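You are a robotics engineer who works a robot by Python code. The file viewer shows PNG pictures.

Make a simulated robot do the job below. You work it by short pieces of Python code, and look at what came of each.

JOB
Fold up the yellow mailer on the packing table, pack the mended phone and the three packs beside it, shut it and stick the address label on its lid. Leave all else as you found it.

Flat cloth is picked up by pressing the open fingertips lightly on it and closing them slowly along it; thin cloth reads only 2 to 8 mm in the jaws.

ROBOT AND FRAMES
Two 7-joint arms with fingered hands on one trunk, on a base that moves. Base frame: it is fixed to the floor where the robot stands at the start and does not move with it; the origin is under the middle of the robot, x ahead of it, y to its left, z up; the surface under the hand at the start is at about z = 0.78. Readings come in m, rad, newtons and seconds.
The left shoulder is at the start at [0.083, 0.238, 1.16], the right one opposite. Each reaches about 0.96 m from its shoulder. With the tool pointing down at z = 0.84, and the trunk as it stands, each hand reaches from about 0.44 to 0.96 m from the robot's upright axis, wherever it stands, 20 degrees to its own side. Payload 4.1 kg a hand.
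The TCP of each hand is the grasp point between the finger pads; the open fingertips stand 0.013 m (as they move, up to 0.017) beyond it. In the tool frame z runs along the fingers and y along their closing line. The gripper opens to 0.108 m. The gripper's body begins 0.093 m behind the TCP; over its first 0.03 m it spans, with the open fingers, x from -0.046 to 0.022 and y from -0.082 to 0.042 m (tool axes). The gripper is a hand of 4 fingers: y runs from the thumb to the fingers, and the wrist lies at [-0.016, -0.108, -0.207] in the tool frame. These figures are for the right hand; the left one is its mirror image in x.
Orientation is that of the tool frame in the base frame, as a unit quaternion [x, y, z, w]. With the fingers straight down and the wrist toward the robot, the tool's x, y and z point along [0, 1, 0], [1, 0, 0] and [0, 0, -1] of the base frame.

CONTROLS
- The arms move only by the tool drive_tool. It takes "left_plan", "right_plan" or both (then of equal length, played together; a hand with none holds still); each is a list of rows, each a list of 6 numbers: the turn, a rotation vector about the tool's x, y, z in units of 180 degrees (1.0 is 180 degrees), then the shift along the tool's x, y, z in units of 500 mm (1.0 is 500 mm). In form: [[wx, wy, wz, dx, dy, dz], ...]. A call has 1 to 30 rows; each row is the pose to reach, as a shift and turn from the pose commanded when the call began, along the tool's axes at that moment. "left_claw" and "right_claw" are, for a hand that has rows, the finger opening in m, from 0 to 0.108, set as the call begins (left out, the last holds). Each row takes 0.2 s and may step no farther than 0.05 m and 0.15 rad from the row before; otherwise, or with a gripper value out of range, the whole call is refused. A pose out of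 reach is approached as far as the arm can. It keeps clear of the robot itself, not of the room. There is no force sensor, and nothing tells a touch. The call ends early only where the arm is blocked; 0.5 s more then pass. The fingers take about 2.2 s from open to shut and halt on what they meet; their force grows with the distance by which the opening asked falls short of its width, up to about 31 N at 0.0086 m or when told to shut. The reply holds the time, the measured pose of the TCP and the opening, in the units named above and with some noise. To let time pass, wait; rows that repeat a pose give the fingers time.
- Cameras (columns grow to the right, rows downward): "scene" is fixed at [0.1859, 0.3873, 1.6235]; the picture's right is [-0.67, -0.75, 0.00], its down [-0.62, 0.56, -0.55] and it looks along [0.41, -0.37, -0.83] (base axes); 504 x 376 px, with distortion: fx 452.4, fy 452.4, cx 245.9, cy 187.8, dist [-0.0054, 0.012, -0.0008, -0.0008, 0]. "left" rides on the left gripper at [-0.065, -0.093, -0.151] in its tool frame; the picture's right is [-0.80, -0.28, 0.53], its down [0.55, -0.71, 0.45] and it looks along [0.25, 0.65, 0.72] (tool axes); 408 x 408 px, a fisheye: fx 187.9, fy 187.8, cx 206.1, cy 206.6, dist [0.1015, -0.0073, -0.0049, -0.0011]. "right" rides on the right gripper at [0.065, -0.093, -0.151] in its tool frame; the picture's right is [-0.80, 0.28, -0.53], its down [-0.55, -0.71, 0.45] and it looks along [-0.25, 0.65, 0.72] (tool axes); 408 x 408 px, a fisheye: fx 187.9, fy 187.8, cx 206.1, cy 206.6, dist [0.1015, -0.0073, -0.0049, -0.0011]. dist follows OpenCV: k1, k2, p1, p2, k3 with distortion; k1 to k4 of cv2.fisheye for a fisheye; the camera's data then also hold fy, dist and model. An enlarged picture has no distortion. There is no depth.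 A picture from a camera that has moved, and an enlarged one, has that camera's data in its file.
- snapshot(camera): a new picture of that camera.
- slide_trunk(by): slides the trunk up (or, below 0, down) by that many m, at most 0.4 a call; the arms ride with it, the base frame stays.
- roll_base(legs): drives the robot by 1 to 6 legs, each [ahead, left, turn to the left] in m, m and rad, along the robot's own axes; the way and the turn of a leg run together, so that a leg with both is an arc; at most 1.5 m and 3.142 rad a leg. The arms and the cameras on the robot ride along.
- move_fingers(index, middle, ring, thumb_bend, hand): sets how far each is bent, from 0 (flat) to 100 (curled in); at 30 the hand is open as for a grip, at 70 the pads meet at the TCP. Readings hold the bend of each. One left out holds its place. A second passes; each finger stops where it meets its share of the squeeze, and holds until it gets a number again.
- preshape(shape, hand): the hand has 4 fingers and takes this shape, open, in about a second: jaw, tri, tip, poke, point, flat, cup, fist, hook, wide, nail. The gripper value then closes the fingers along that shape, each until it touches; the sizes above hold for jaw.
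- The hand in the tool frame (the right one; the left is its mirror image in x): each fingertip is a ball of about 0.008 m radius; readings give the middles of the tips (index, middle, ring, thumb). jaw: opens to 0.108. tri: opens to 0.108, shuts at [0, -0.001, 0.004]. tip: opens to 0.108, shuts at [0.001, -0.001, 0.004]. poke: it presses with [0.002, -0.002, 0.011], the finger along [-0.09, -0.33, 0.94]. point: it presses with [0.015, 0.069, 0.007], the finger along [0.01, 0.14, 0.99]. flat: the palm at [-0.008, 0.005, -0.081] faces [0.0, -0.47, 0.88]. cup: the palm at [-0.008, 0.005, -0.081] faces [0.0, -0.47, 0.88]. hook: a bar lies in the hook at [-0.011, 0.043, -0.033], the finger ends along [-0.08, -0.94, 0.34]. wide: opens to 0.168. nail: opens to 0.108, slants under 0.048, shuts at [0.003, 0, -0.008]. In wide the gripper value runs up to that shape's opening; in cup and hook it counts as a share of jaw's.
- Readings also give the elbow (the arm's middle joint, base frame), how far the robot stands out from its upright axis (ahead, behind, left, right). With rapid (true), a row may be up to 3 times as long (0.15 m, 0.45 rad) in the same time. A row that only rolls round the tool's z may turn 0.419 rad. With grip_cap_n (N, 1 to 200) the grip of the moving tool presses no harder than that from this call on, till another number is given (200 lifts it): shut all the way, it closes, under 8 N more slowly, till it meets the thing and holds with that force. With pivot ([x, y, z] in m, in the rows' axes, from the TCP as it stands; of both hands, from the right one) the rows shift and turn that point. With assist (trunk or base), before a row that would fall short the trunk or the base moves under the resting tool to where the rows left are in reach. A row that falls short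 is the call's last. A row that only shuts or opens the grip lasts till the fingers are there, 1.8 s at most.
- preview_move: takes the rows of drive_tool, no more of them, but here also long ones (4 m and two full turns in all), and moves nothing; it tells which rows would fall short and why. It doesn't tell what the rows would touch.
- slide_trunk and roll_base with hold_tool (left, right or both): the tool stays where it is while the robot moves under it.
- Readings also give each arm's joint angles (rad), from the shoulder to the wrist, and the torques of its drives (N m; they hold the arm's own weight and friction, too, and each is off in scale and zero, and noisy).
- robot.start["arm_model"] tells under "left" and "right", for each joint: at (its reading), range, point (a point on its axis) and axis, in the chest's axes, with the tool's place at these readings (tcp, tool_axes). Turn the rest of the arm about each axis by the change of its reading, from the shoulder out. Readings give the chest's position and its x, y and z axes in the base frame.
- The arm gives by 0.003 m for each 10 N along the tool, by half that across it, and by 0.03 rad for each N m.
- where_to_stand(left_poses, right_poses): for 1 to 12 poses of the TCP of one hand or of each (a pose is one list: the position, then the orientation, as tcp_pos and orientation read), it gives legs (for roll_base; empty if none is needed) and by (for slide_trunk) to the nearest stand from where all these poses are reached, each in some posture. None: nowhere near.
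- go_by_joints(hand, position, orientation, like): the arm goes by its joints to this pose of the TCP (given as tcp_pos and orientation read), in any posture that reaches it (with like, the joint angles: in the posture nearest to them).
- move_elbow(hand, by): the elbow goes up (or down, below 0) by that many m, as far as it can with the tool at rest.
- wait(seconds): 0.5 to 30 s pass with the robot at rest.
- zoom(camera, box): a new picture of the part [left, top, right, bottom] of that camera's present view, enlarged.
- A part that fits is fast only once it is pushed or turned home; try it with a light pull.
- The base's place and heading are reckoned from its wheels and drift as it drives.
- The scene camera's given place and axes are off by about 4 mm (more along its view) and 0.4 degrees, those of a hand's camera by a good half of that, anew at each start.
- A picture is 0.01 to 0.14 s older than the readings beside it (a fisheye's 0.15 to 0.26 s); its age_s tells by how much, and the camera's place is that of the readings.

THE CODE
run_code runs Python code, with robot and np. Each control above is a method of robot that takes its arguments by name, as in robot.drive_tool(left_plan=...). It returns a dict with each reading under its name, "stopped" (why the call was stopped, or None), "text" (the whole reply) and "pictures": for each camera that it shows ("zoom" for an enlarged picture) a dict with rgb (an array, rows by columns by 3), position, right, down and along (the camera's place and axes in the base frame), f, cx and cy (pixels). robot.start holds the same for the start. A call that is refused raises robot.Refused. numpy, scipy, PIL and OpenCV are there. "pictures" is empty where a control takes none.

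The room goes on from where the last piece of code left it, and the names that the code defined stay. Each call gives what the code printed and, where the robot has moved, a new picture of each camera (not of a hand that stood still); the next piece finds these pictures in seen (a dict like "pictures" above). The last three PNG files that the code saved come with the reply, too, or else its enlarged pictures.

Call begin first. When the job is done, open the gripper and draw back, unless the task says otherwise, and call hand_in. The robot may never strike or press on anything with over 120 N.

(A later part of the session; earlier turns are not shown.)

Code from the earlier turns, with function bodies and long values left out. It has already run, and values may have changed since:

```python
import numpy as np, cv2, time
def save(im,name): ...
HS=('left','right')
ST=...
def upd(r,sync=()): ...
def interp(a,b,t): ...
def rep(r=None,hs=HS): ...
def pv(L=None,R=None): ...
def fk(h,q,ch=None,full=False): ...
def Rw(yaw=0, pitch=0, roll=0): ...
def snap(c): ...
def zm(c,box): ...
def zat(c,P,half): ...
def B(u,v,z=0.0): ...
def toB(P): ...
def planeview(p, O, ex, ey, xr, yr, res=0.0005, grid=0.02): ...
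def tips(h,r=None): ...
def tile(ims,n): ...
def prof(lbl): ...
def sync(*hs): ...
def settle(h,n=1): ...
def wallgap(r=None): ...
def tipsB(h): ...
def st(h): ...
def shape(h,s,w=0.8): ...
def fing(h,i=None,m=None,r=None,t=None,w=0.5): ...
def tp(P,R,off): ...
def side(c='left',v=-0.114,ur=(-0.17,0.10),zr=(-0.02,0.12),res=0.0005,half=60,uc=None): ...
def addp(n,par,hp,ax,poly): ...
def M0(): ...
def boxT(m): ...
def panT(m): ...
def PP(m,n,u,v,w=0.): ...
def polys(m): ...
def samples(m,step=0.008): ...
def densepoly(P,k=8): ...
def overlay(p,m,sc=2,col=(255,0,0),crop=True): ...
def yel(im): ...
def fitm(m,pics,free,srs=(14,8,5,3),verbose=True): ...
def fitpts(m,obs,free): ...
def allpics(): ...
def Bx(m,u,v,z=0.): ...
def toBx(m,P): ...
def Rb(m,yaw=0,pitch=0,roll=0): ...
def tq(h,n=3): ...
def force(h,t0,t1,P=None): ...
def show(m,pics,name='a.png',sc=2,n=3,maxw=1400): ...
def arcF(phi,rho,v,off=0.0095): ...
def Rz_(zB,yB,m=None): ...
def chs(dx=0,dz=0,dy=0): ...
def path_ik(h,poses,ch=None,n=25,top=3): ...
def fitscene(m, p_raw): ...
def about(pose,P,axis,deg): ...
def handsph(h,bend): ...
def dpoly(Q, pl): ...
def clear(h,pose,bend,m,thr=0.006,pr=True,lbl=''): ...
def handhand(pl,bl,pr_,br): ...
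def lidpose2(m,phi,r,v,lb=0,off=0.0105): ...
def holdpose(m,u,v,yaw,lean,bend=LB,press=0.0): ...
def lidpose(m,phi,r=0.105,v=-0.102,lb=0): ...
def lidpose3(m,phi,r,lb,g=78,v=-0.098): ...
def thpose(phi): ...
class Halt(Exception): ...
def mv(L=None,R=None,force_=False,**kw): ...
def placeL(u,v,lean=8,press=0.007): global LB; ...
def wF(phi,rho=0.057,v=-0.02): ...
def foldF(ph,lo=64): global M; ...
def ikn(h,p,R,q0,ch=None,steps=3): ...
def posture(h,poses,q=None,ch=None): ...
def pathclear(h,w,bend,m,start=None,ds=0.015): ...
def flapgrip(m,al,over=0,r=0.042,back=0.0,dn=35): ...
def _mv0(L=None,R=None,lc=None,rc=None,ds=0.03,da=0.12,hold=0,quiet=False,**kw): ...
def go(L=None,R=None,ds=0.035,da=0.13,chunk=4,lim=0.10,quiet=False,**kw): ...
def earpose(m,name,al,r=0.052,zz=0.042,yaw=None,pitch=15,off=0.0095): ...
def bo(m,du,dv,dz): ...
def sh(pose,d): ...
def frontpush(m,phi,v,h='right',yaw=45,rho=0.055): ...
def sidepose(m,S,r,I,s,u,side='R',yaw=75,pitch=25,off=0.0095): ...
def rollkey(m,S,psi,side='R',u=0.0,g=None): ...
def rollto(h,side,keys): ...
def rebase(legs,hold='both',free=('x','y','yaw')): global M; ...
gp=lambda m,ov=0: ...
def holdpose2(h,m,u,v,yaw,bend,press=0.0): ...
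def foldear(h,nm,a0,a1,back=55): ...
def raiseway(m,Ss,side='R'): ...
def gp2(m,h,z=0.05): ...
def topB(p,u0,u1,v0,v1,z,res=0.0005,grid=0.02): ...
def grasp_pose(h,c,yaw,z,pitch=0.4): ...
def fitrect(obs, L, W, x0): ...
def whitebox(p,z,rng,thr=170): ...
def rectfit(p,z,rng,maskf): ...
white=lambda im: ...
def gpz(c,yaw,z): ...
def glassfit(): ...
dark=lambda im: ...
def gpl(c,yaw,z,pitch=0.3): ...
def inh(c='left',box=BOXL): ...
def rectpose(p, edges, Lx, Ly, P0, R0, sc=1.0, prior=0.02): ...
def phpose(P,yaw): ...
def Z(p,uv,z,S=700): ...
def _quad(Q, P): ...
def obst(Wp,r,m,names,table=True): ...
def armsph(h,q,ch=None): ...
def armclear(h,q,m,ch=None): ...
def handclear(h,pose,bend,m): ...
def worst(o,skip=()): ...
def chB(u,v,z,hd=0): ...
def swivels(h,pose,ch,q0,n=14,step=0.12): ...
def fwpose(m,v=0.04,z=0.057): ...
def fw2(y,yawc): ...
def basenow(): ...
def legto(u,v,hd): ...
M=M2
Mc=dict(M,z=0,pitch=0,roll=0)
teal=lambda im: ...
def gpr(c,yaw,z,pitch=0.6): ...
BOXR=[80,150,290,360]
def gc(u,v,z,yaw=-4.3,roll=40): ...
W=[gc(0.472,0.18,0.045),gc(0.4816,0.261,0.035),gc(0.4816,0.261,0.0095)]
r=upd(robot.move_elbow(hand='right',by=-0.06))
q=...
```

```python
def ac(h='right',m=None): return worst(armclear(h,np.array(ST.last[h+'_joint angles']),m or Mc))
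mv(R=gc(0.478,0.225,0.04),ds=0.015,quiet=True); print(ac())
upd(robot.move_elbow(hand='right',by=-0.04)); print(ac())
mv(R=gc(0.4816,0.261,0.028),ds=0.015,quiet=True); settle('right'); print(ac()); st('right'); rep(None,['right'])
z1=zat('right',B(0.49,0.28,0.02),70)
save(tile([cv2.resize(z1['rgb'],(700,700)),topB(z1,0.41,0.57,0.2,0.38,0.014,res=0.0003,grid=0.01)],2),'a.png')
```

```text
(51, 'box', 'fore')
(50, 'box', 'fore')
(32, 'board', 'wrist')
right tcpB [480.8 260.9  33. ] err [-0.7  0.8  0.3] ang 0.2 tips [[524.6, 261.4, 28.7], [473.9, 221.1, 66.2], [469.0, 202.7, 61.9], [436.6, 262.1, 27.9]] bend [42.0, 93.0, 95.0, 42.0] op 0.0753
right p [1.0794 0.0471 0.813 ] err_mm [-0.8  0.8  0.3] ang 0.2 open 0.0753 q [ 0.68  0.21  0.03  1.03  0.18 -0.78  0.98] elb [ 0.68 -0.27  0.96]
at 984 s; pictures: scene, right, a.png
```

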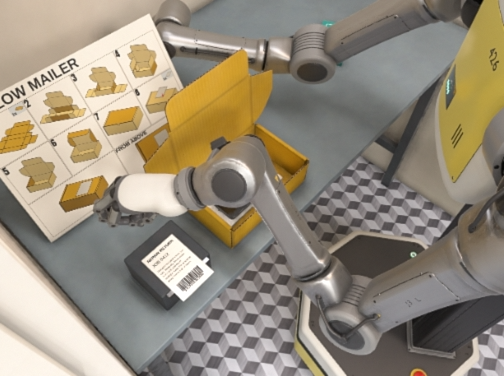

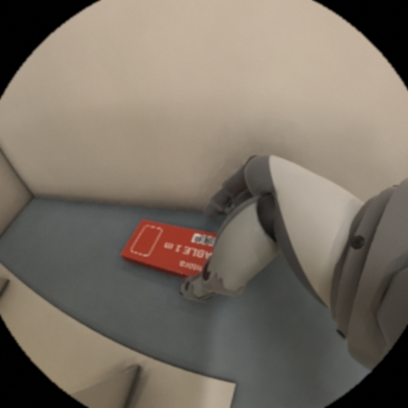

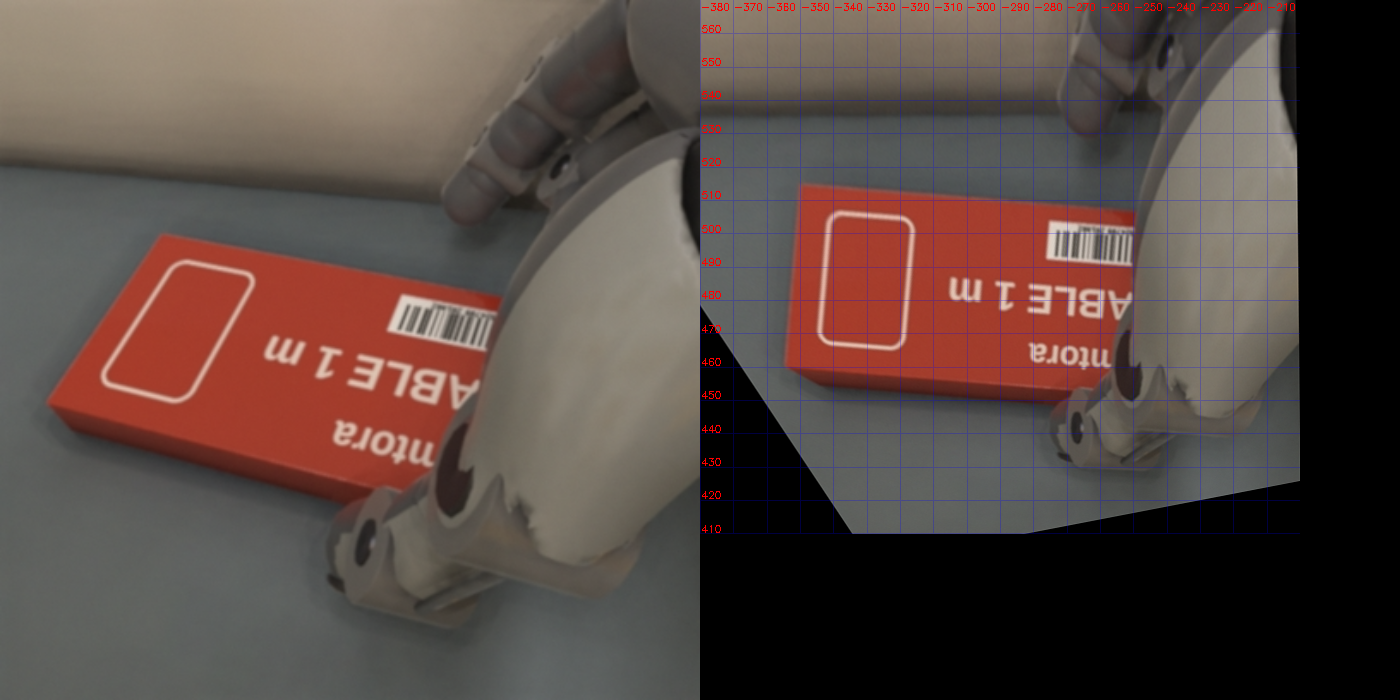

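```python
mv(R=gc(0.4816,0.261,0.0098),ds=0.006,quiet=True,hold=1); st('right')
mv(rc=0.0,grip_cap_n=8,hold=2,quiet=True); st('right')
if not 0.048<ST.last['right_opening']<0.062: raise Halt('grip')
mv(R=[gc(0.474,0.20,0.0105),gc(0.455,0.12,0.0105,0,35)],ds=0.015,quiet=True); st('right'); print(ac()); rep(None,['right'])
```

```text
right tcpB [483.  260.2  16.2] err [1.5 0.1 1.7] ang 0.2 tips [[526.7, 260.7, 11.9], [476.0, 220.4, 49.4], [471.2, 202.0, 45.1], [438.7, 261.4, 11.1]] bend [42.0, 93.0, 95.0, 42.0] op 0.0754
right tcpB [481.8 259.9  14.6] err [ 0.2 -0.2  0.1] ang 0.2 tips [[513.2, 260.6, 11.2], [474.7, 214.4, 54.1], [470.1, 196.2, 49.8], [446.1, 262.5, 10.5]] bend [52.0, 99.0, 100.0, 50.0] op 0.0503
right tcpB [454.8 121.3  16.1] err [-0.2  1.8  0.8] ang 0.2 tips [[486.1, 124.0, 12.6], [453.0, 76.7, 61.8], [450.1, 58.9, 58.6], [419.1, 120.9, 11.8]] bend [52.0, 100.0, 100.0, 50.0] op 0.0504
(66, 'table', 'elbow')
right p [ 1.0654 -0.0942  0.7961] err_mm [-0.3  1.8  0.8] ang 0.2 open 0.0504 q [ 0.42  0.37  0.06  1.37  0.4  -0.95  0.79] elb [ 0.66 -0.38  0.91]
at 990 s; pictures: scene, right
```

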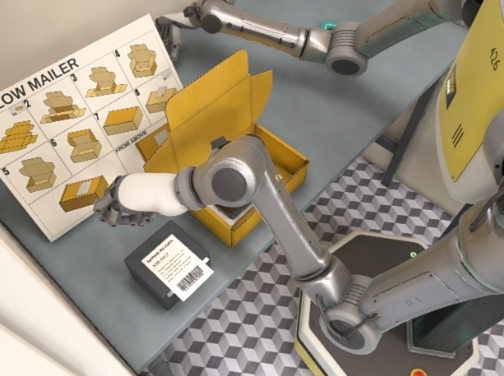

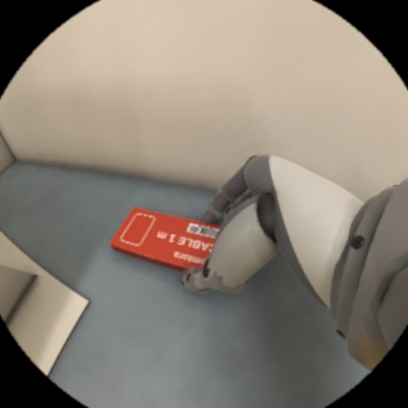

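```python
mv(R=[gc(0.44,0.06,0.0098,3,25)],ds=0.015,quiet=True); print(ac())
r=upd(robot.slide_trunk(by=0.05,hold_tool='both')); sync('left'); print(ac())
mv(R=[gc(0.41,-0.04,0.0098,10,12),gc(0.38,-0.10,0.0098,15,5)],ds=0.015,quiet=True); st('right'); print(ac()); rep(None,['right'])
mv(rc=0.078,hold=3,quiet=True)
mv(R=[gc(0.38,-0.10,0.04,15,5),gc(0.36,-0.14,0.09,15,5)],ds=0.02,quiet=True); print(ac())
shape('right','tri'); mv(rc=0.078,hold=2,quiet=True)
z1=zat('right',B(0.37,-0.07,0.01),55)
red=lambda im:(im[...,0]>im[...,1]+45)|(im.min(2)>175)
c,y,im=rectfit(z1,0.014,(0.29,0.46,-0.17,0.03),red)
save(tile([cv2.resize(z1['rgb'],(500,500)),im],2),'a.png')
```

```text
(66, 'table', 'elbow')
(108, 'table', 'elbow')
right tcpB [379.  -99.3  15.8] err [-0.5 -1.2  1.6] ang 0.4 tips [[409.0, -90.4, 11.3], [381.6, -114.9, 77.7], [383.5, -132.0, 83.8], [345.2, -111.2, 12.4]] bend [52.0, 100.0, 100.0, 50.0] op 0.0504
(120, 'table', 'elbow')
right p [ 1.0087 -0.3205  0.7958] err_mm [-0.4 -1.2  1.6] ang 0.4 open 0.0504 q [ 0.06  0.67 -0.02  1.66  0.47 -1.08  0.48] elb [ 0.62 -0.56  0.98]
(146, 'table', 'elbow')
centre [ 0.3675 -0.0691] yaw 16.1 size 0.1201 0.0607
at 1003 s; pictures: scene, right, a.png
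```

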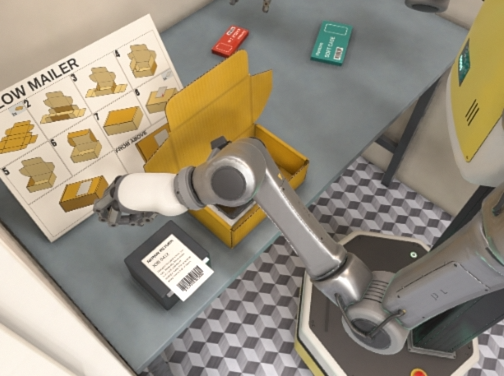

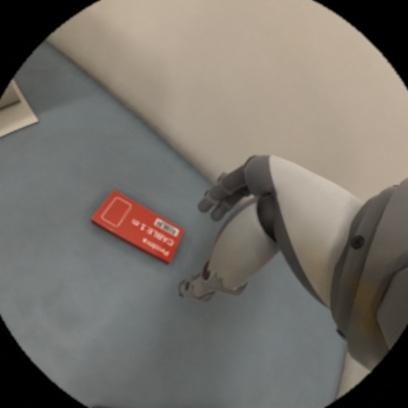

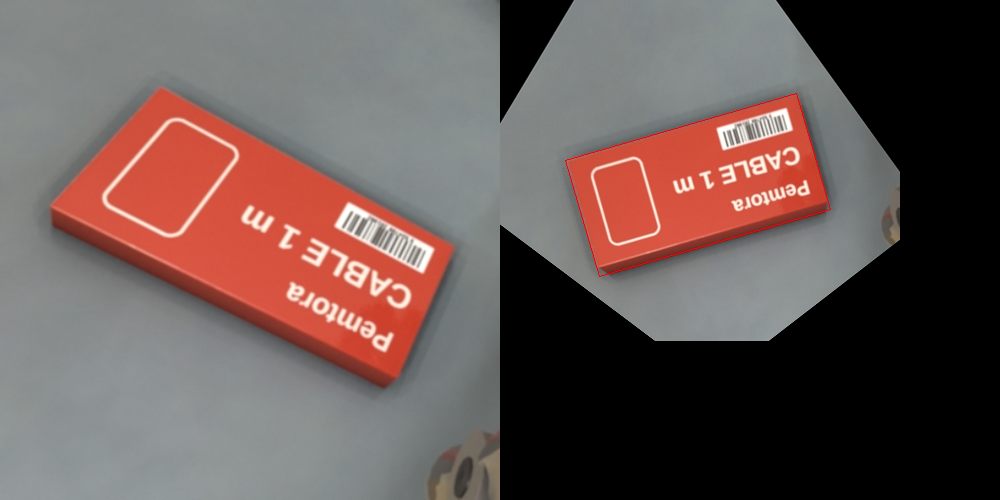

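```python
cC=np.array([0.3695,-0.0685]); yC=16.1
mv(R=[gpr(cC,yC,0.06),gpr(cC,yC,0.03)],quiet=True); settle('right')
mv(R=[gpr(cC,yC,0.0128)],ds=0.006,quiet=True,hold=1); st('right')
mv(rc=0.0,grip_cap_n=14,hold=2,quiet=True); st('right')
if not 0.048<ST.last['right_opening']<0.062: raise Halt('grip')
mv(R=[gpr(cC,yC,0.035)],ds=0.008,quiet=True); st('right')
go(R=[gpr((0.27,-0.15),15,0.04)],ds=0.02,chunk=3); st('right')
for h in HS: print(posture(h,[ST.cmd[h]],ch=chB(-0.50,0.022,0.494,16)))
r=upd(robot.roll_base(legs=[legto(-0.50,0.022,16)],hold_tool='both')); print(r['stopped'],basenow()); sync('left','right'); rep(); print(wallgap())
```

```text
right tcpB [369.4 -64.   13.4] err [0.7 1.6 0.6] ang 0.3 tips [[410.8, -42.6, 9.4], [416.2, -62.0, 9.5], [367.9, -92.0, 73.5], [326.3, -81.8, 10.0]] bend [41.0, 42.0, 95.0, 41.0] op 0.0783
right tcpB [369.4 -63.7  13.9] err [0.7 1.9 1.1] ang 0.3 tips [[399.7, -45.9, 11.0], [404.2, -63.0, 10.1], [370.9, -90.7, 85.2], [339.3, -75.4, 10.4]] bend [50.0, 51.0, 100.0, 52.0] op 0.0508
right tcpB [367.8 -61.7  31.8] err [-0.9  3.9 -3.2] ang 0.4 tips [[398.1, -44.1, 28.9], [402.6, -61.1, 28.0], [370.6, -89.4, 102.9], [337.6, -73.3, 28.2]] bend [50.0, 51.0, 100.0, 53.0] op 0.0505
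right p [ 0.9024 -0.3763  0.8193] err_mm [-1.   1.2 -0.7] ang 0.4 open 0.0505 q [-0.24  0.67  0.02  2.05  0.31 -1.17  0.59] elb [ 0.53 -0.63  0.98]
wallgap {'left': 0.263, 'right': 0.159}
right tcpB [ 268.3 -145.9   39.3] err [-0.9  1.2 -0.7] ang 0.4 tips [[298.5, -127.2, 35.5], [303.1, -145.8, 35.5], [270.8, -173.3, 110.5], [238.0, -156.9, 35.8]] bend [50.0, 51.0, 100.0, 53.0] op 0.0505
{'err': 0.0, 'mg': 0.58, 'j': 4, 'q4max': 1.93, 'q4min': 1.93, 'wr': 0.54, 'gap': 0.24, 'qend': [0.25, 0.2, -0.16, 1.93, -0.47, -1.31, 0.72]}
{'err': 0.0, 'mg': 0.91, 'j': 6, 'q4max': 1.51, 'q4min': 1.51, 'wr': 0.7, 'gap': 0.2, 'qend': [0.4, 0.58, -0.34, 1.51, 0.42, -1.1, 0.43]}
None [-0.5082  0.0236 16.0703]
left p [0.5945 0.2782 0.9598] err_mm [0. 0. 0.] ang 0.0 open 0.0308 q [ 0.23  0.19 -0.16  1.96 -0.48 -1.31  0.71] elb [0.19 0.08 0.92]
right p [ 0.899  -0.3767  0.8188] err_mm [0. 0. 0.] ang 0.0 open 0.0503 q [ 0.38  0.56 -0.3   1.54  0.39 -1.11  0.42] elb [ 0.49 -0.58  0.98]
{'left': 0.238, 'right': 0.207}
at 1015 s; pictures: scene, right, left
```

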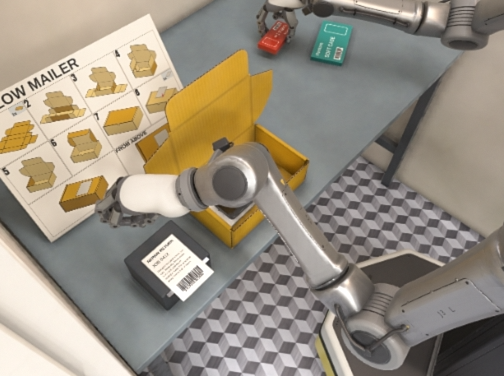

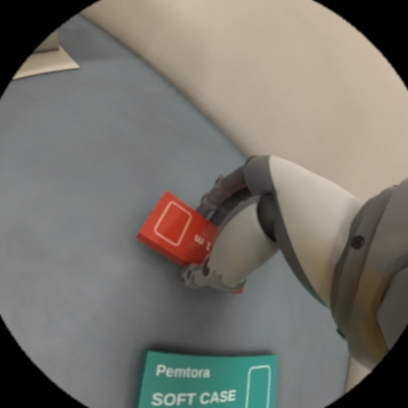

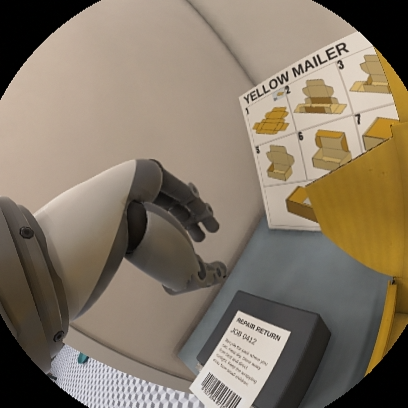

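```python
go(R=[gpr((0.14,-0.13),10,0.045)],ds=0.025,chunk=3,quiet=True)
r=upd(robot.roll_base(legs=[legto(-0.585,0.03,0)],hold_tool='both')); print(r['stopped'],basenow()); sync('left','right'); rep(); print(wallgap())
go(R=[gpr((0.03,-0.2),10,0.04),gpr((-0.005,-0.29),10,0.035)],ds=0.025,chunk=3); st('right')
pr=snap('right'); ps=snap('scene')
save(topB(ps,-0.15,0.3,-0.45,0.0,0.012,res=0.0007),'a.png')
```

```text
None [-0.5809  0.0281 -0.3736]
left p [0.5975 0.2765 0.9592] err_mm [0. 0. 0.] ang 0.0 open 0.0308 q [ 0.18  0.3   0.08  1.93 -0.45 -1.32  0.75] elb [0.19 0.09 0.92]
right p [ 0.7703 -0.3683  0.8253] err_mm [0. 0. 0.] ang 0.0 open 0.0503 q [ 0.54  0.3  -0.51  1.48  0.23 -1.18  0.48] elb [ 0.36 -0.56  0.97]
{'left': 0.225, 'right': 0.24}
right p [ 0.6452 -0.5418  0.8113] err_mm [ 3.6 -1.4 -3.7] ang 0.3 open 0.0503 q [ 0.13  0.59 -0.34  1.92  0.39 -1.18  0.35] elb [ 0.23 -0.7   0.96]
wallgap {'left': 0.225, 'right': 0.112}
right tcpB [  -2.1 -288.8   31.3] err [ 3.4 -1.7 -3.7] ang 0.3 tips [[29.5, -272.6, 27.3], [33.6, -292.7, 26.7], [-1.3, -316.6, 102.4], [-33.2, -297.3, 28.0]] bend [50.0, 51.0, 100.0, 53.0] op 0.0503
at 1026 s; pictures: scene, right, left, a.png
```

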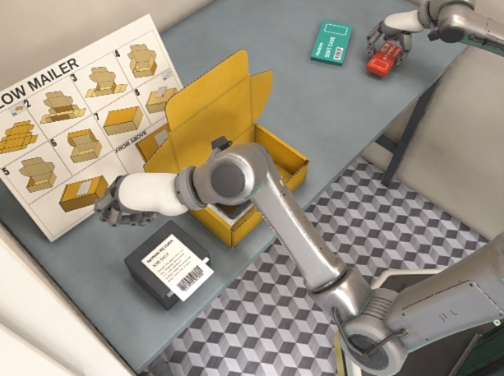

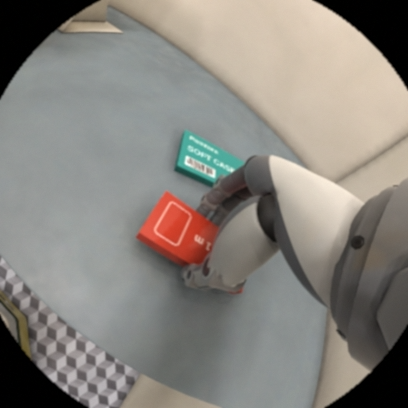

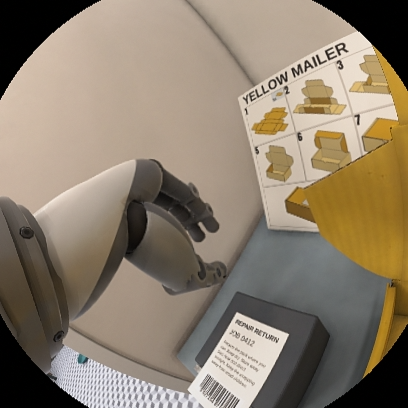

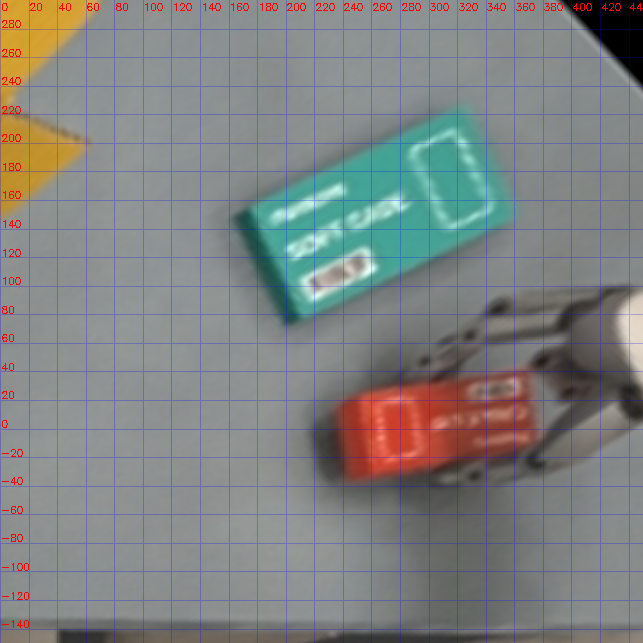

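```python
mv(R=[gpr((-0.005,-0.29),10,0.0135)],ds=0.006,quiet=True,hold=1); st('right')
mv(rc=0.08,hold=3,quiet=True)
go(R=[gpr((-0.005,-0.29),10,0.05),(B(0.04,-0.24,0.13),Rw(30,5))],ds=0.025,chunk=2)
go(L=[(B(-0.03,0.45,0.15),Rw(30,5)),(B(-0.05,0.34,0.135),Rw(10,0))],chunk=2)
pics=allpics(); M=fitm(dict(M,x=-9,y=272,yaw=0),pics[1:],['x','y','yaw']); fitscene(M,robot.snapshot(camera='scene')['pictures']['scene']); Mc=dict(M,z=0,pitch=0,roll=0)
show(M,allpics())
```

```text
right tcpB [  -3.3 -288.2   13.6] err [ 2.2 -1.1  0.1] ang 0.3 tips [[28.2, -272.0, 9.7], [32.4, -292.1, 9.2], [-2.8, -315.8, 84.7], [-35.5, -296.8, 10.6]] bend [50.0, 51.0, 100.0, 52.0] op 0.0506
right p [ 0.6826 -0.4876  0.9064] err_mm [-0.4  2.  -3.6] ang 0.3 open 0.0811 q [ 0.3   0.5  -0.18  1.98  0.66 -1.36 -0.03] elb [ 0.29 -0.66  0.96]
wallgap {'left': 0.226, 'right': 0.144}
left p [0.5436 0.0781 0.9146] err_mm [-0.1 -2.5 -0.4] ang 0.5 open 0.0308 q [ 0.14  0.24 -0.1   2.23  0.02 -1.72  0.39] elb [0.17 0.06 0.91]
wallgap {'left': 0.252, 'right': 0.144}
{'x': -11.2, 'y': 273.3, 'yaw': 0.1} n 394 med 0.76
{'x': -9.3, 'y': 271.0, 'yaw': -0.4} n 233 med 0.41
[ 0.0031  0.0025  0.0036 -0.0025 -0.0089  0.0025]
at 1038 s; pictures: scene, right, left, a.png
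```

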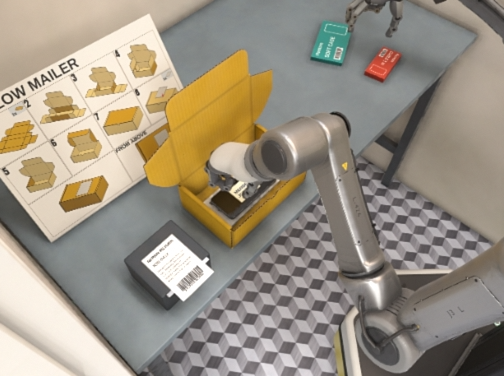

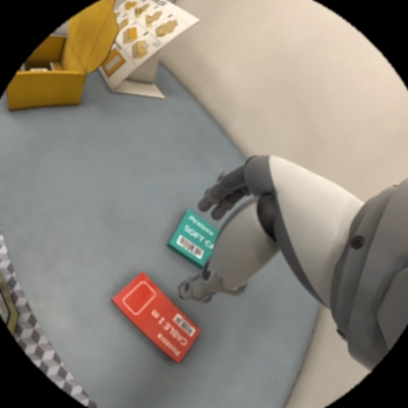

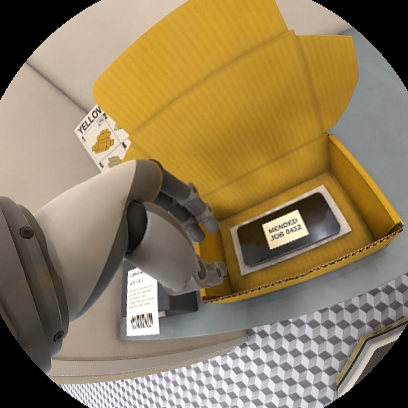

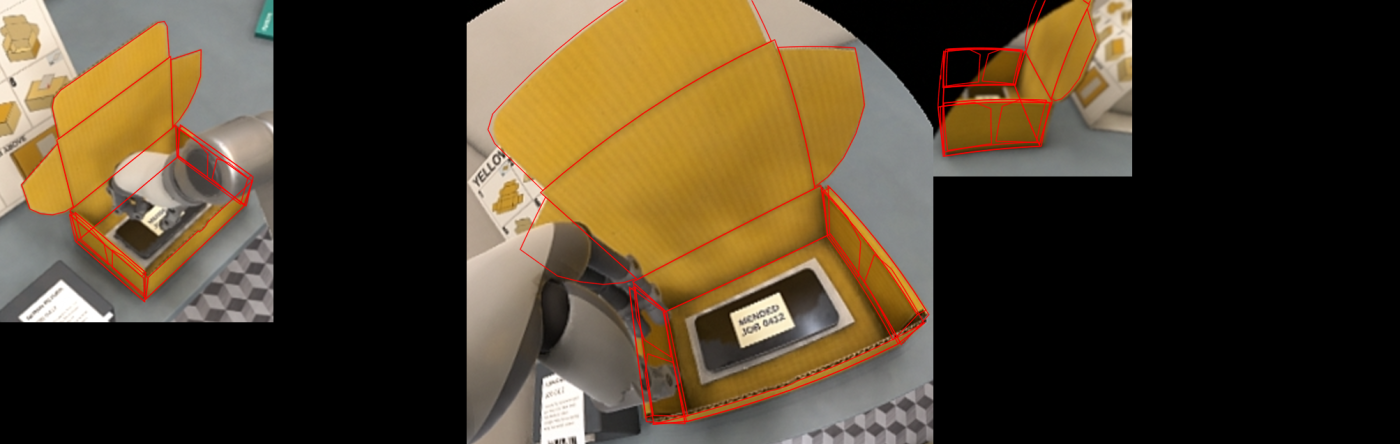

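```python
def fw3(m,z,yawc=0,v=-0.032):
    p=fwpose(m,v,z); return about(p,p[0],[0,0,1],yawc)
W=[fw3(Mc,0.105),fw3(Mc,0.057)]
print(pathclear('left',W[:1],[59,59,95,58],Mc),posture('left',W+[fw3(dict(Mc,y=y),0.057,-4) for y in (200,150,100,50,30)]))
mv(L=W[0],ds=0.02,quiet=True,force_=True); settle('left'); print(wallgap())
mv(L=W[1],ds=0.012,quiet=True,hold=1,force_=True); st('left')
mv(lc=0.0,grip_cap_n=14,hold=3,quiet=True); st('left')
mv(L=[fw3(dict(Mc,y=150),0.057,-4)],ds=0.012,quiet=True); st('left')
pics=allpics(); M1=fitm(dict(M,y=155),pics,['x','y','yaw']); rep(None,['left'])
if abs(M1['yaw'])>8: raise Halt('yaw')
mv(L=[fw3(dict(Mc,y=27),0.057,-4)],ds=0.012,quiet=True); st('left')
pics=allpics(); M1=fitm(dict(M1,y=32),pics,['x','y','yaw']); show(M1,pics)
```

```text
(27, 'F:tT') {'err': 0.0, 'mg': 0.25, 'j': 4, 'q4max': 2.26, 'q4min': 1.9, 'wr': 0.38, 'gap': 0.32, 'qend': [0.26, 0.03, -0.9, 1.9, -0.29, -1.61, 0.87]}
{'left': 0.268, 'right': 0.144}
left tcpB [-89.8 241.4  62.6] err [-2.2  0.2  1.6] ang 0.2 tips [[-67.0, 232.3, 59.4], [-67.0, 251.7, 58.4], [-97.1, 268.4, 122.9], [-113.9, 242.1, 59.2]] bend [59.0, 59.0, 95.0, 58.0] op 0.0308
left tcpB [-89.8 241.4  62.3] err [-2.2  0.2  1.3] ang 0.3 tips [[-83.8, 231.1, 56.5], [-83.0, 251.3, 58.9], [-96.8, 268.2, 128.9], [-98.4, 240.4, 59.8]] bend [70.0, 70.0, 99.0, 70.0] op 0.0001
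left tcpB [-85.4 116.6  61.9] err [ 2.3 -1.2  0.9] ang 0.2 tips [[-80.0, 106.0, 56.1], [-79.4, 126.2, 58.6], [-89.3, 143.8, 133.0], [-94.6, 116.2, 58.8]] bend [70.0, 71.0, 100.0, 70.0] op 0.0001
{'x': -9.7, 'y': 151.2, 'yaw': 2.3} n 698 med 0.54
left p [ 0.5276 -0.145   0.8419] err_mm [ 2.4 -1.   0.9] ang 0.2 open 0.0001 q [ 0.13  0.21 -0.72  2.1  -0.19 -1.57  0.71] elb [0.16 0.03 0.9 ]
left tcpB [-86.3  -4.1  64.1] err [1.4 1.  3.1] ang 0.3 tips [[-81.0, -14.8, 58.3], [-79.9, 4.6, 60.2], [-90.1, 23.0, 135.2], [-95.5, -4.5, 61.0]] bend [70.0, 71.0, 100.0, 70.0] op 0.0001
{'x': -9.1, 'y': 26.5, 'yaw': -0.9} n 666 med 0.62
at 1050 s; pictures: scene, left, a.png
```

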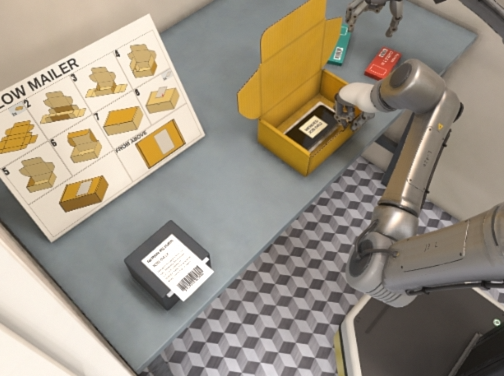

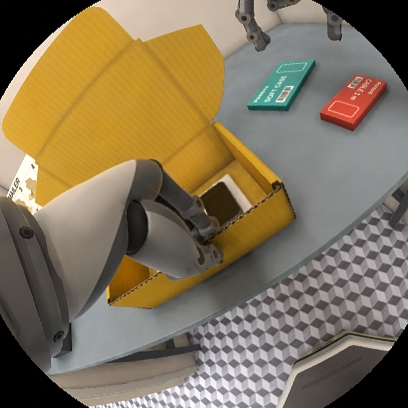

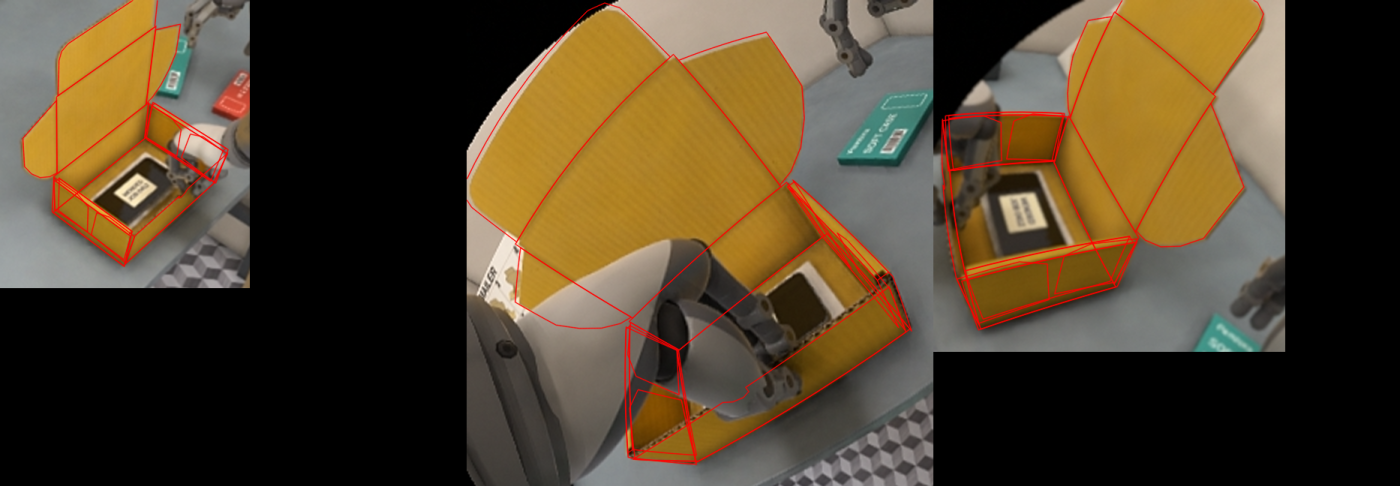

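```python
mv(lc=0.03,hold=4,quiet=True)
mv(L=sh(ST.cmd['left'],np.array([0,0,0.06])),ds=0.02,quiet=True)
go(L=[(B(-0.06,0.12,0.135),Rw(0,0)),(B(-0.01,0.30,0.15),Rw(-10,5))],chunk=3)
pics=allpics(); M=fitm(M1,pics,['x','y','yaw']); Mc=dict(M,z=0,pitch=0,roll=0)
mv(R=(B(0.10,-0.31,0.12),Rw(25,0)),rc=0.107,quiet=True,hold=2); print(wallgap())
z2=zat('right',B(0.155,-0.265,0.01),70)
c,y,im=rectfit(z2,0.012,(0.06,0.26,-0.38,-0.15),teal)
save(tile([cv2.resize(z2['rgb'],(500,500)),topB(z2,0.06,0.26,-0.38,-0.15,0.012,res=0.0004,grid=0.01)],2),'a.png')
```

```text
left p [0.5882 0.0439 0.9327] err_mm [ 1.2 -0.2  2.7] ang 0.1 open 0.0285 q [ 0.23  0.74 -0.42  2.22  0.4  -1.37  0.64] elb [0.19 0.22 1.  ]
wallgap {'left': 0.093, 'right': 0.141}
{'x': -8.4, 'y': 25.8, 'yaw': -0.8} n 611 med 0.65
{'left': 0.092, 'right': 0.127}
centre [ 0.1561 -0.2685] yaw 26.0 size 0.1686 0.0916
at 1060 s; pictures: scene, right, left, a.png
```

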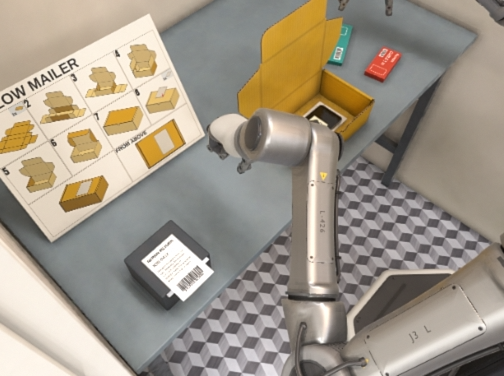

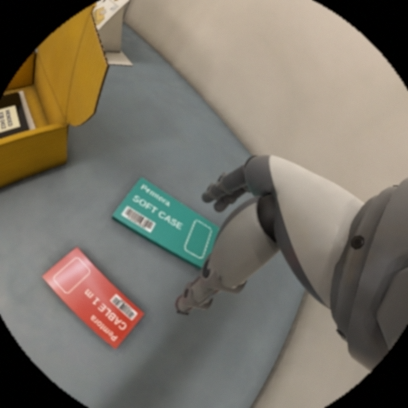

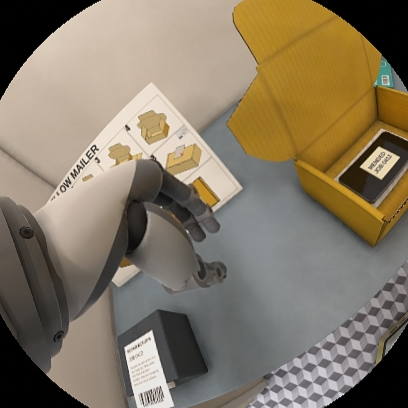

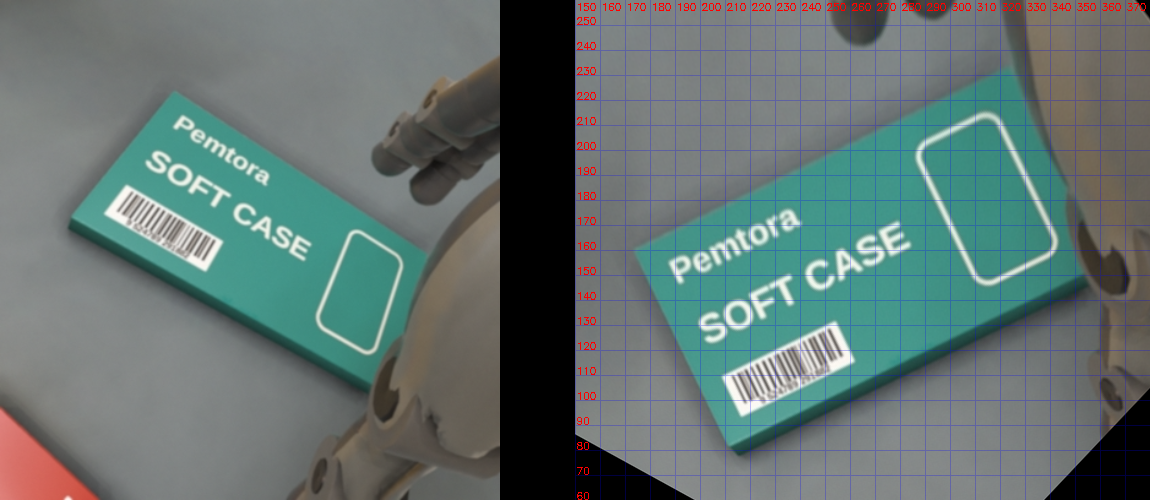

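```python
cS=np.array([0.158,-0.2675]); yS=26
mv(R=[gpr(cS,yS,0.07),gpr(cS,yS,0.03)],quiet=True); settle('right'); st('right')
mv(R=[gpr(cS,yS,0.0122)],ds=0.006,quiet=True,hold=1); st('right')
mv(rc=0.0,grip_cap_n=14,hold=3,quiet=True); st('right')
mv(R=[gpr(cS,yS,0.028)],ds=0.005,quiet=True,hold=2); st('right')
a0=zm('right',BOXR); upd(robot.wait(seconds=2)); a1=zm('right',BOXR); st('right')
g=[cv2.cvtColor(cv2.resize(a['rgb'],(600,600)),cv2.COLOR_RGB2GRAY) for a in (a0,a1,a1)]
z2=zat('right',B(0.158,-0.2675,0.025),105)
save(tile([np.dstack(g),topB(z2,0.06,0.26,-0.38,-0.15,0.0275,res=0.0004,grid=0.01)],2),'a.png')
```

```text
right tcpB [ 156.3 -264.4   30.1] err [-0.4  0.4  0.1] ang 0.1 tips [[206.3, -228.5, 26.8], [215.1, -245.6, 26.2], [160.1, -292.7, 90.1], [106.0, -296.2, 26.9]] bend [31.0, 31.0, 95.0, 32.0] op 0.1025
right tcpB [ 158.5 -263.9   12.8] err [1.9 0.9 0.6] ang 0.1 tips [[208.6, -228.0, 9.4], [218.2, -246.0, 9.9], [162.5, -292.3, 72.8], [108.2, -295.7, 9.7]] bend [31.0, 31.0, 95.0, 32.0] op 0.1025
right tcpB [ 158.2 -264.3   12.9] err [1.5 0.5 0.7] ang 0.1 tips [[198.5, -234.8, 9.8], [206.4, -251.2, 9.4], [163.2, -292.2, 76.8], [116.2, -291.0, 9.4]] bend [39.0, 40.0, 98.0, 38.0] op 0.0844
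right tcpB [ 157.4 -264.8   26.2] err [ 0.7 -0.  -1.8] ang 0.1 tips [[196.6, -233.8, 21.1], [205.5, -251.7, 22.6], [165.4, -292.8, 97.1], [115.4, -291.5, 22.8]] bend [39.0, 40.0, 100.0, 38.0] op 0.0851
right tcpB [ 157.4 -264.7   26.2] err [ 0.7  0.1 -1.8] ang 0.1 tips [[196.6, -233.7, 21.1], [205.6, -251.6, 22.6], [165.4, -292.7, 97.1], [115.4, -291.4, 22.8]] bend [39.0, 39.0, 100.0, 38.0] op 0.0855
at 1068 s; pictures: scene, right, a.png
```

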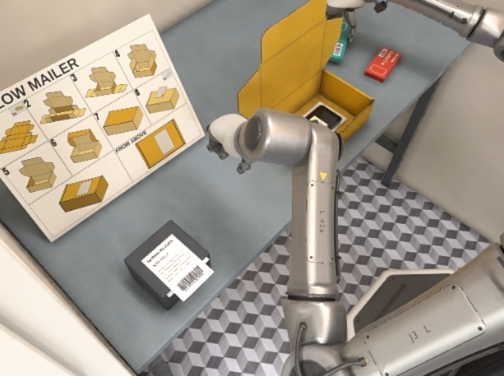

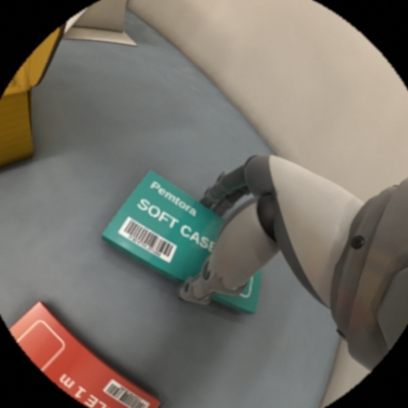

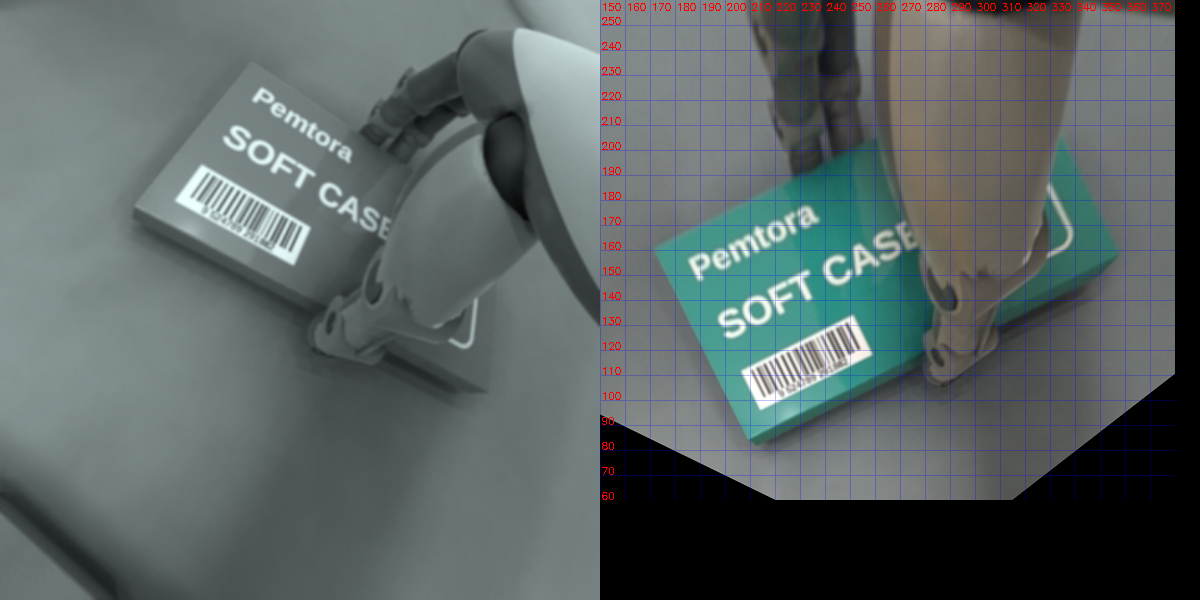

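```python
def gb(u,v,z): p=toB(Bx(M,u,v,0)); return gpr(p[:2],M['yaw'],z)
W=[gpr((0.15,-0.275),20,0.05),gpr((-0.02,-0.25),0,0.06),gpr((-0.02,-0.22),0,0.115),gb(-0.006,0,0.115),gb(-0.001,0,0.08),gb(0.001,0,0.042)]
bS=[39,39,100,38]
print(pathclear('right',W,bS,Mc)); clear('right',gb(0.001,0,0.032),[35,35,95,35],Mc,thr=0.012)
print(handhand(ST.cmd['left'],ST.last['left_bend'],W[3],bS))
go(R=W[:3],ds=0.022,chunk=3,quiet=True); st('right')
go(R=W[3],ds=0.022,chunk=4,quiet=True,lim=0.08); settle('right'); st('right')
mv(R=W[4:],ds=0.012); st('right')
pr=zat('right',Bx(M,0,0,0.03),130); pl=zat('left',Bx(M,0,0,0.03),60)
save(tile([cv2.resize(pr['rgb'],(700,700)),cv2.resize(pl['rgb'],(700,700))],2),'a.png')
```

```text
(13, 'F:tM')
 {'F:tM': 10, 'F:tT': 10, 'K:iM': 10, 'K:iT': 10, 'K:mM': 10, 'K:mT': 10}
('cam', 'cam', 113)
right tcpB [ -19.1 -216.2  113.8] err [ 0.9  0.8 -1.2] ang 0.5 tips [[29.7, -205.3, 108.9], [30.0, -225.4, 110.5], [-24.4, -244.4, 184.9], [-68.6, -222.0, 110.1]] bend [39.0, 39.0, 100.0, 40.0] op 0.0829
right tcpB [-14.1  30.4 115.5] err [0.3 1.5 0.5] ang 0.2 tips [[34.5, 39.1, 111.5], [34.8, 20.2, 112.0], [-19.7, 1.6, 186.4], [-63.6, 25.6, 111.9]] bend [39.0, 40.0, 100.0, 40.0] op 0.0829
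right p [ 0.6111 -0.2235  0.8231] err_mm [-1.7  2.3  1.1] ang 0.4 open 0.0829 q [ 0.48  0.22 -0.97  1.76 -0.08 -1.52  1.12] elb [ 0.33 -0.53  0.95]
right tcpB [-8.9 31.3 43.1] err [-1.5  2.4  1.1] ang 0.4 tips [[39.7, 40.2, 39.1], [40.1, 21.3, 39.8], [-14.5, 3.0, 114.2], [-58.4, 26.2, 39.5]] bend [39.0, 40.0, 100.0, 40.0] op 0.0829
at 1081 s; pictures: scene, right, a.png
```

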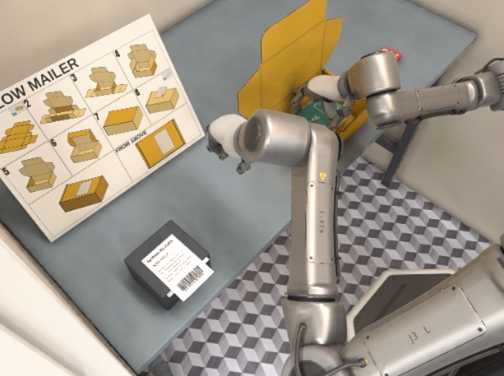

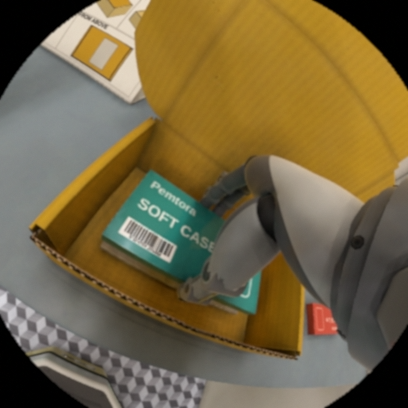

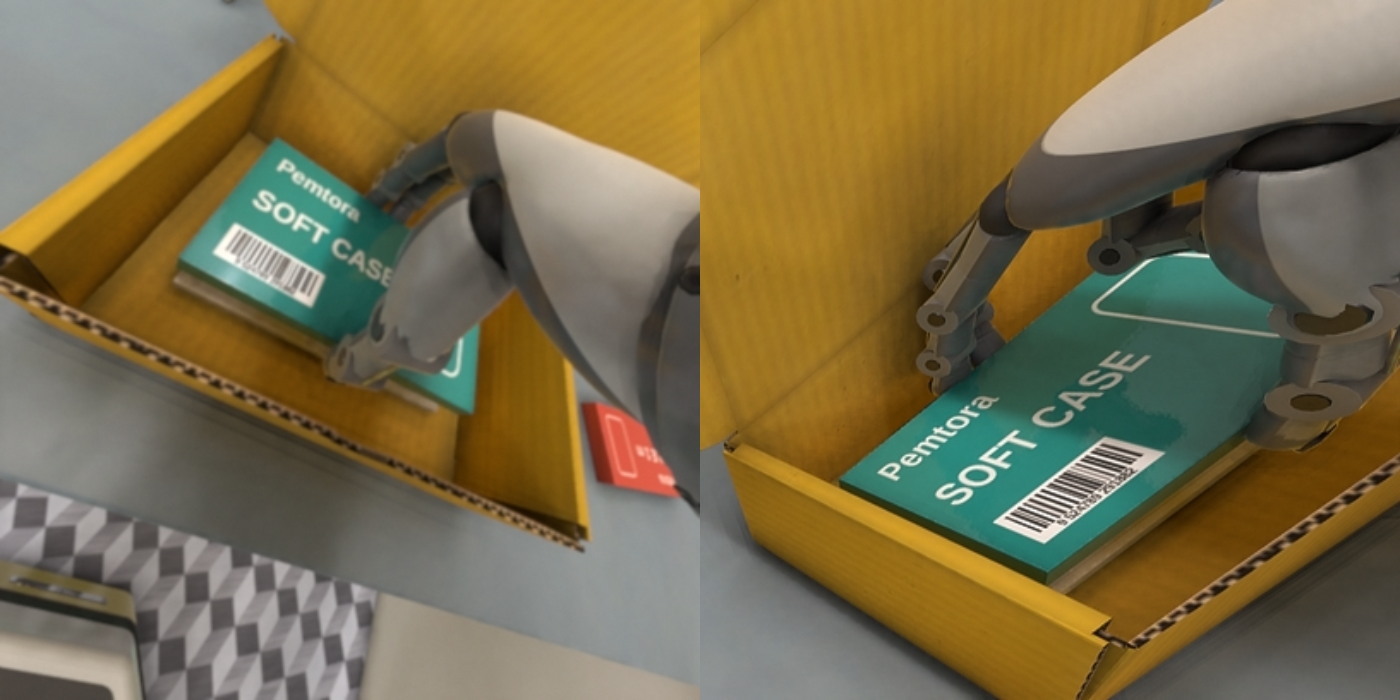

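```python
mv(R=gb(0.004,-0.002,0.0305),ds=0.004,quiet=True,hold=1); st('right')
mv(rc=0.097,hold=4,quiet=True); st('right')
mv(R=[gb(0.003,-0.002,0.05),gb(0.0,-0.002,0.075),gb(-0.008,0,0.12)],ds=0.012,quiet=True)
pr=zat('right',Bx(M,0,0,0.03),110)
go(R=[gpr((-0.03,-0.15),5,0.12),gpr((-0.04,-0.33),10,0.10)],chunk=2,rc=0.08)
z1=zat('right',B(-0.003,-0.29,0.01),60)
c,y,im=rectfit(z1,0.014,(-0.07,0.06,-0.38,-0.2),red)
save(tile([topB(pr,-0.1,0.08,-0.11,0.16,0.031,res=0.0004,grid=0.01),topB(z1,-0.07,0.06,-0.38,-0.2,0.014,res=0.0003,grid=0.01)],2),'a.png')
```

```text
right tcpB [-5.1 27.7 32.3] err [-0.8  0.9  1.8] ang 0.4 tips [[43.4, 36.6, 28.3], [42.6, 18.9, 29.9], [-10.9, -0.4, 103.4], [-54.7, 22.8, 28.6]] bend [39.0, 40.0, 100.0, 40.0] op 0.0825
right tcpB [-4.9 27.7 32.4] err [-0.6  0.9  1.9] ang 0.3 tips [[51.4, 36.7, 27.6], [52.3, 17.1, 28.9], [-13.0, 1.0, 92.5], [-61.5, 21.5, 29.0]] bend [34.0, 33.0, 95.0, 35.0] op 0.0973
right p [ 0.609  -0.5816  0.8846] err_mm [-1.2  1.6  4.6] ang 0.3 open 0.0808 q [ 0.06  0.62 -0.14  2.15  0.51 -1.38  0.28] elb [ 0.2  -0.72  0.96]
wallgap {'left': 0.093, 'right': 0.097}
centre [-0.0019 -0.2946] yaw 9.6 size 0.1203 0.0618
at 1094 s; pictures: scene, right, a.png
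```

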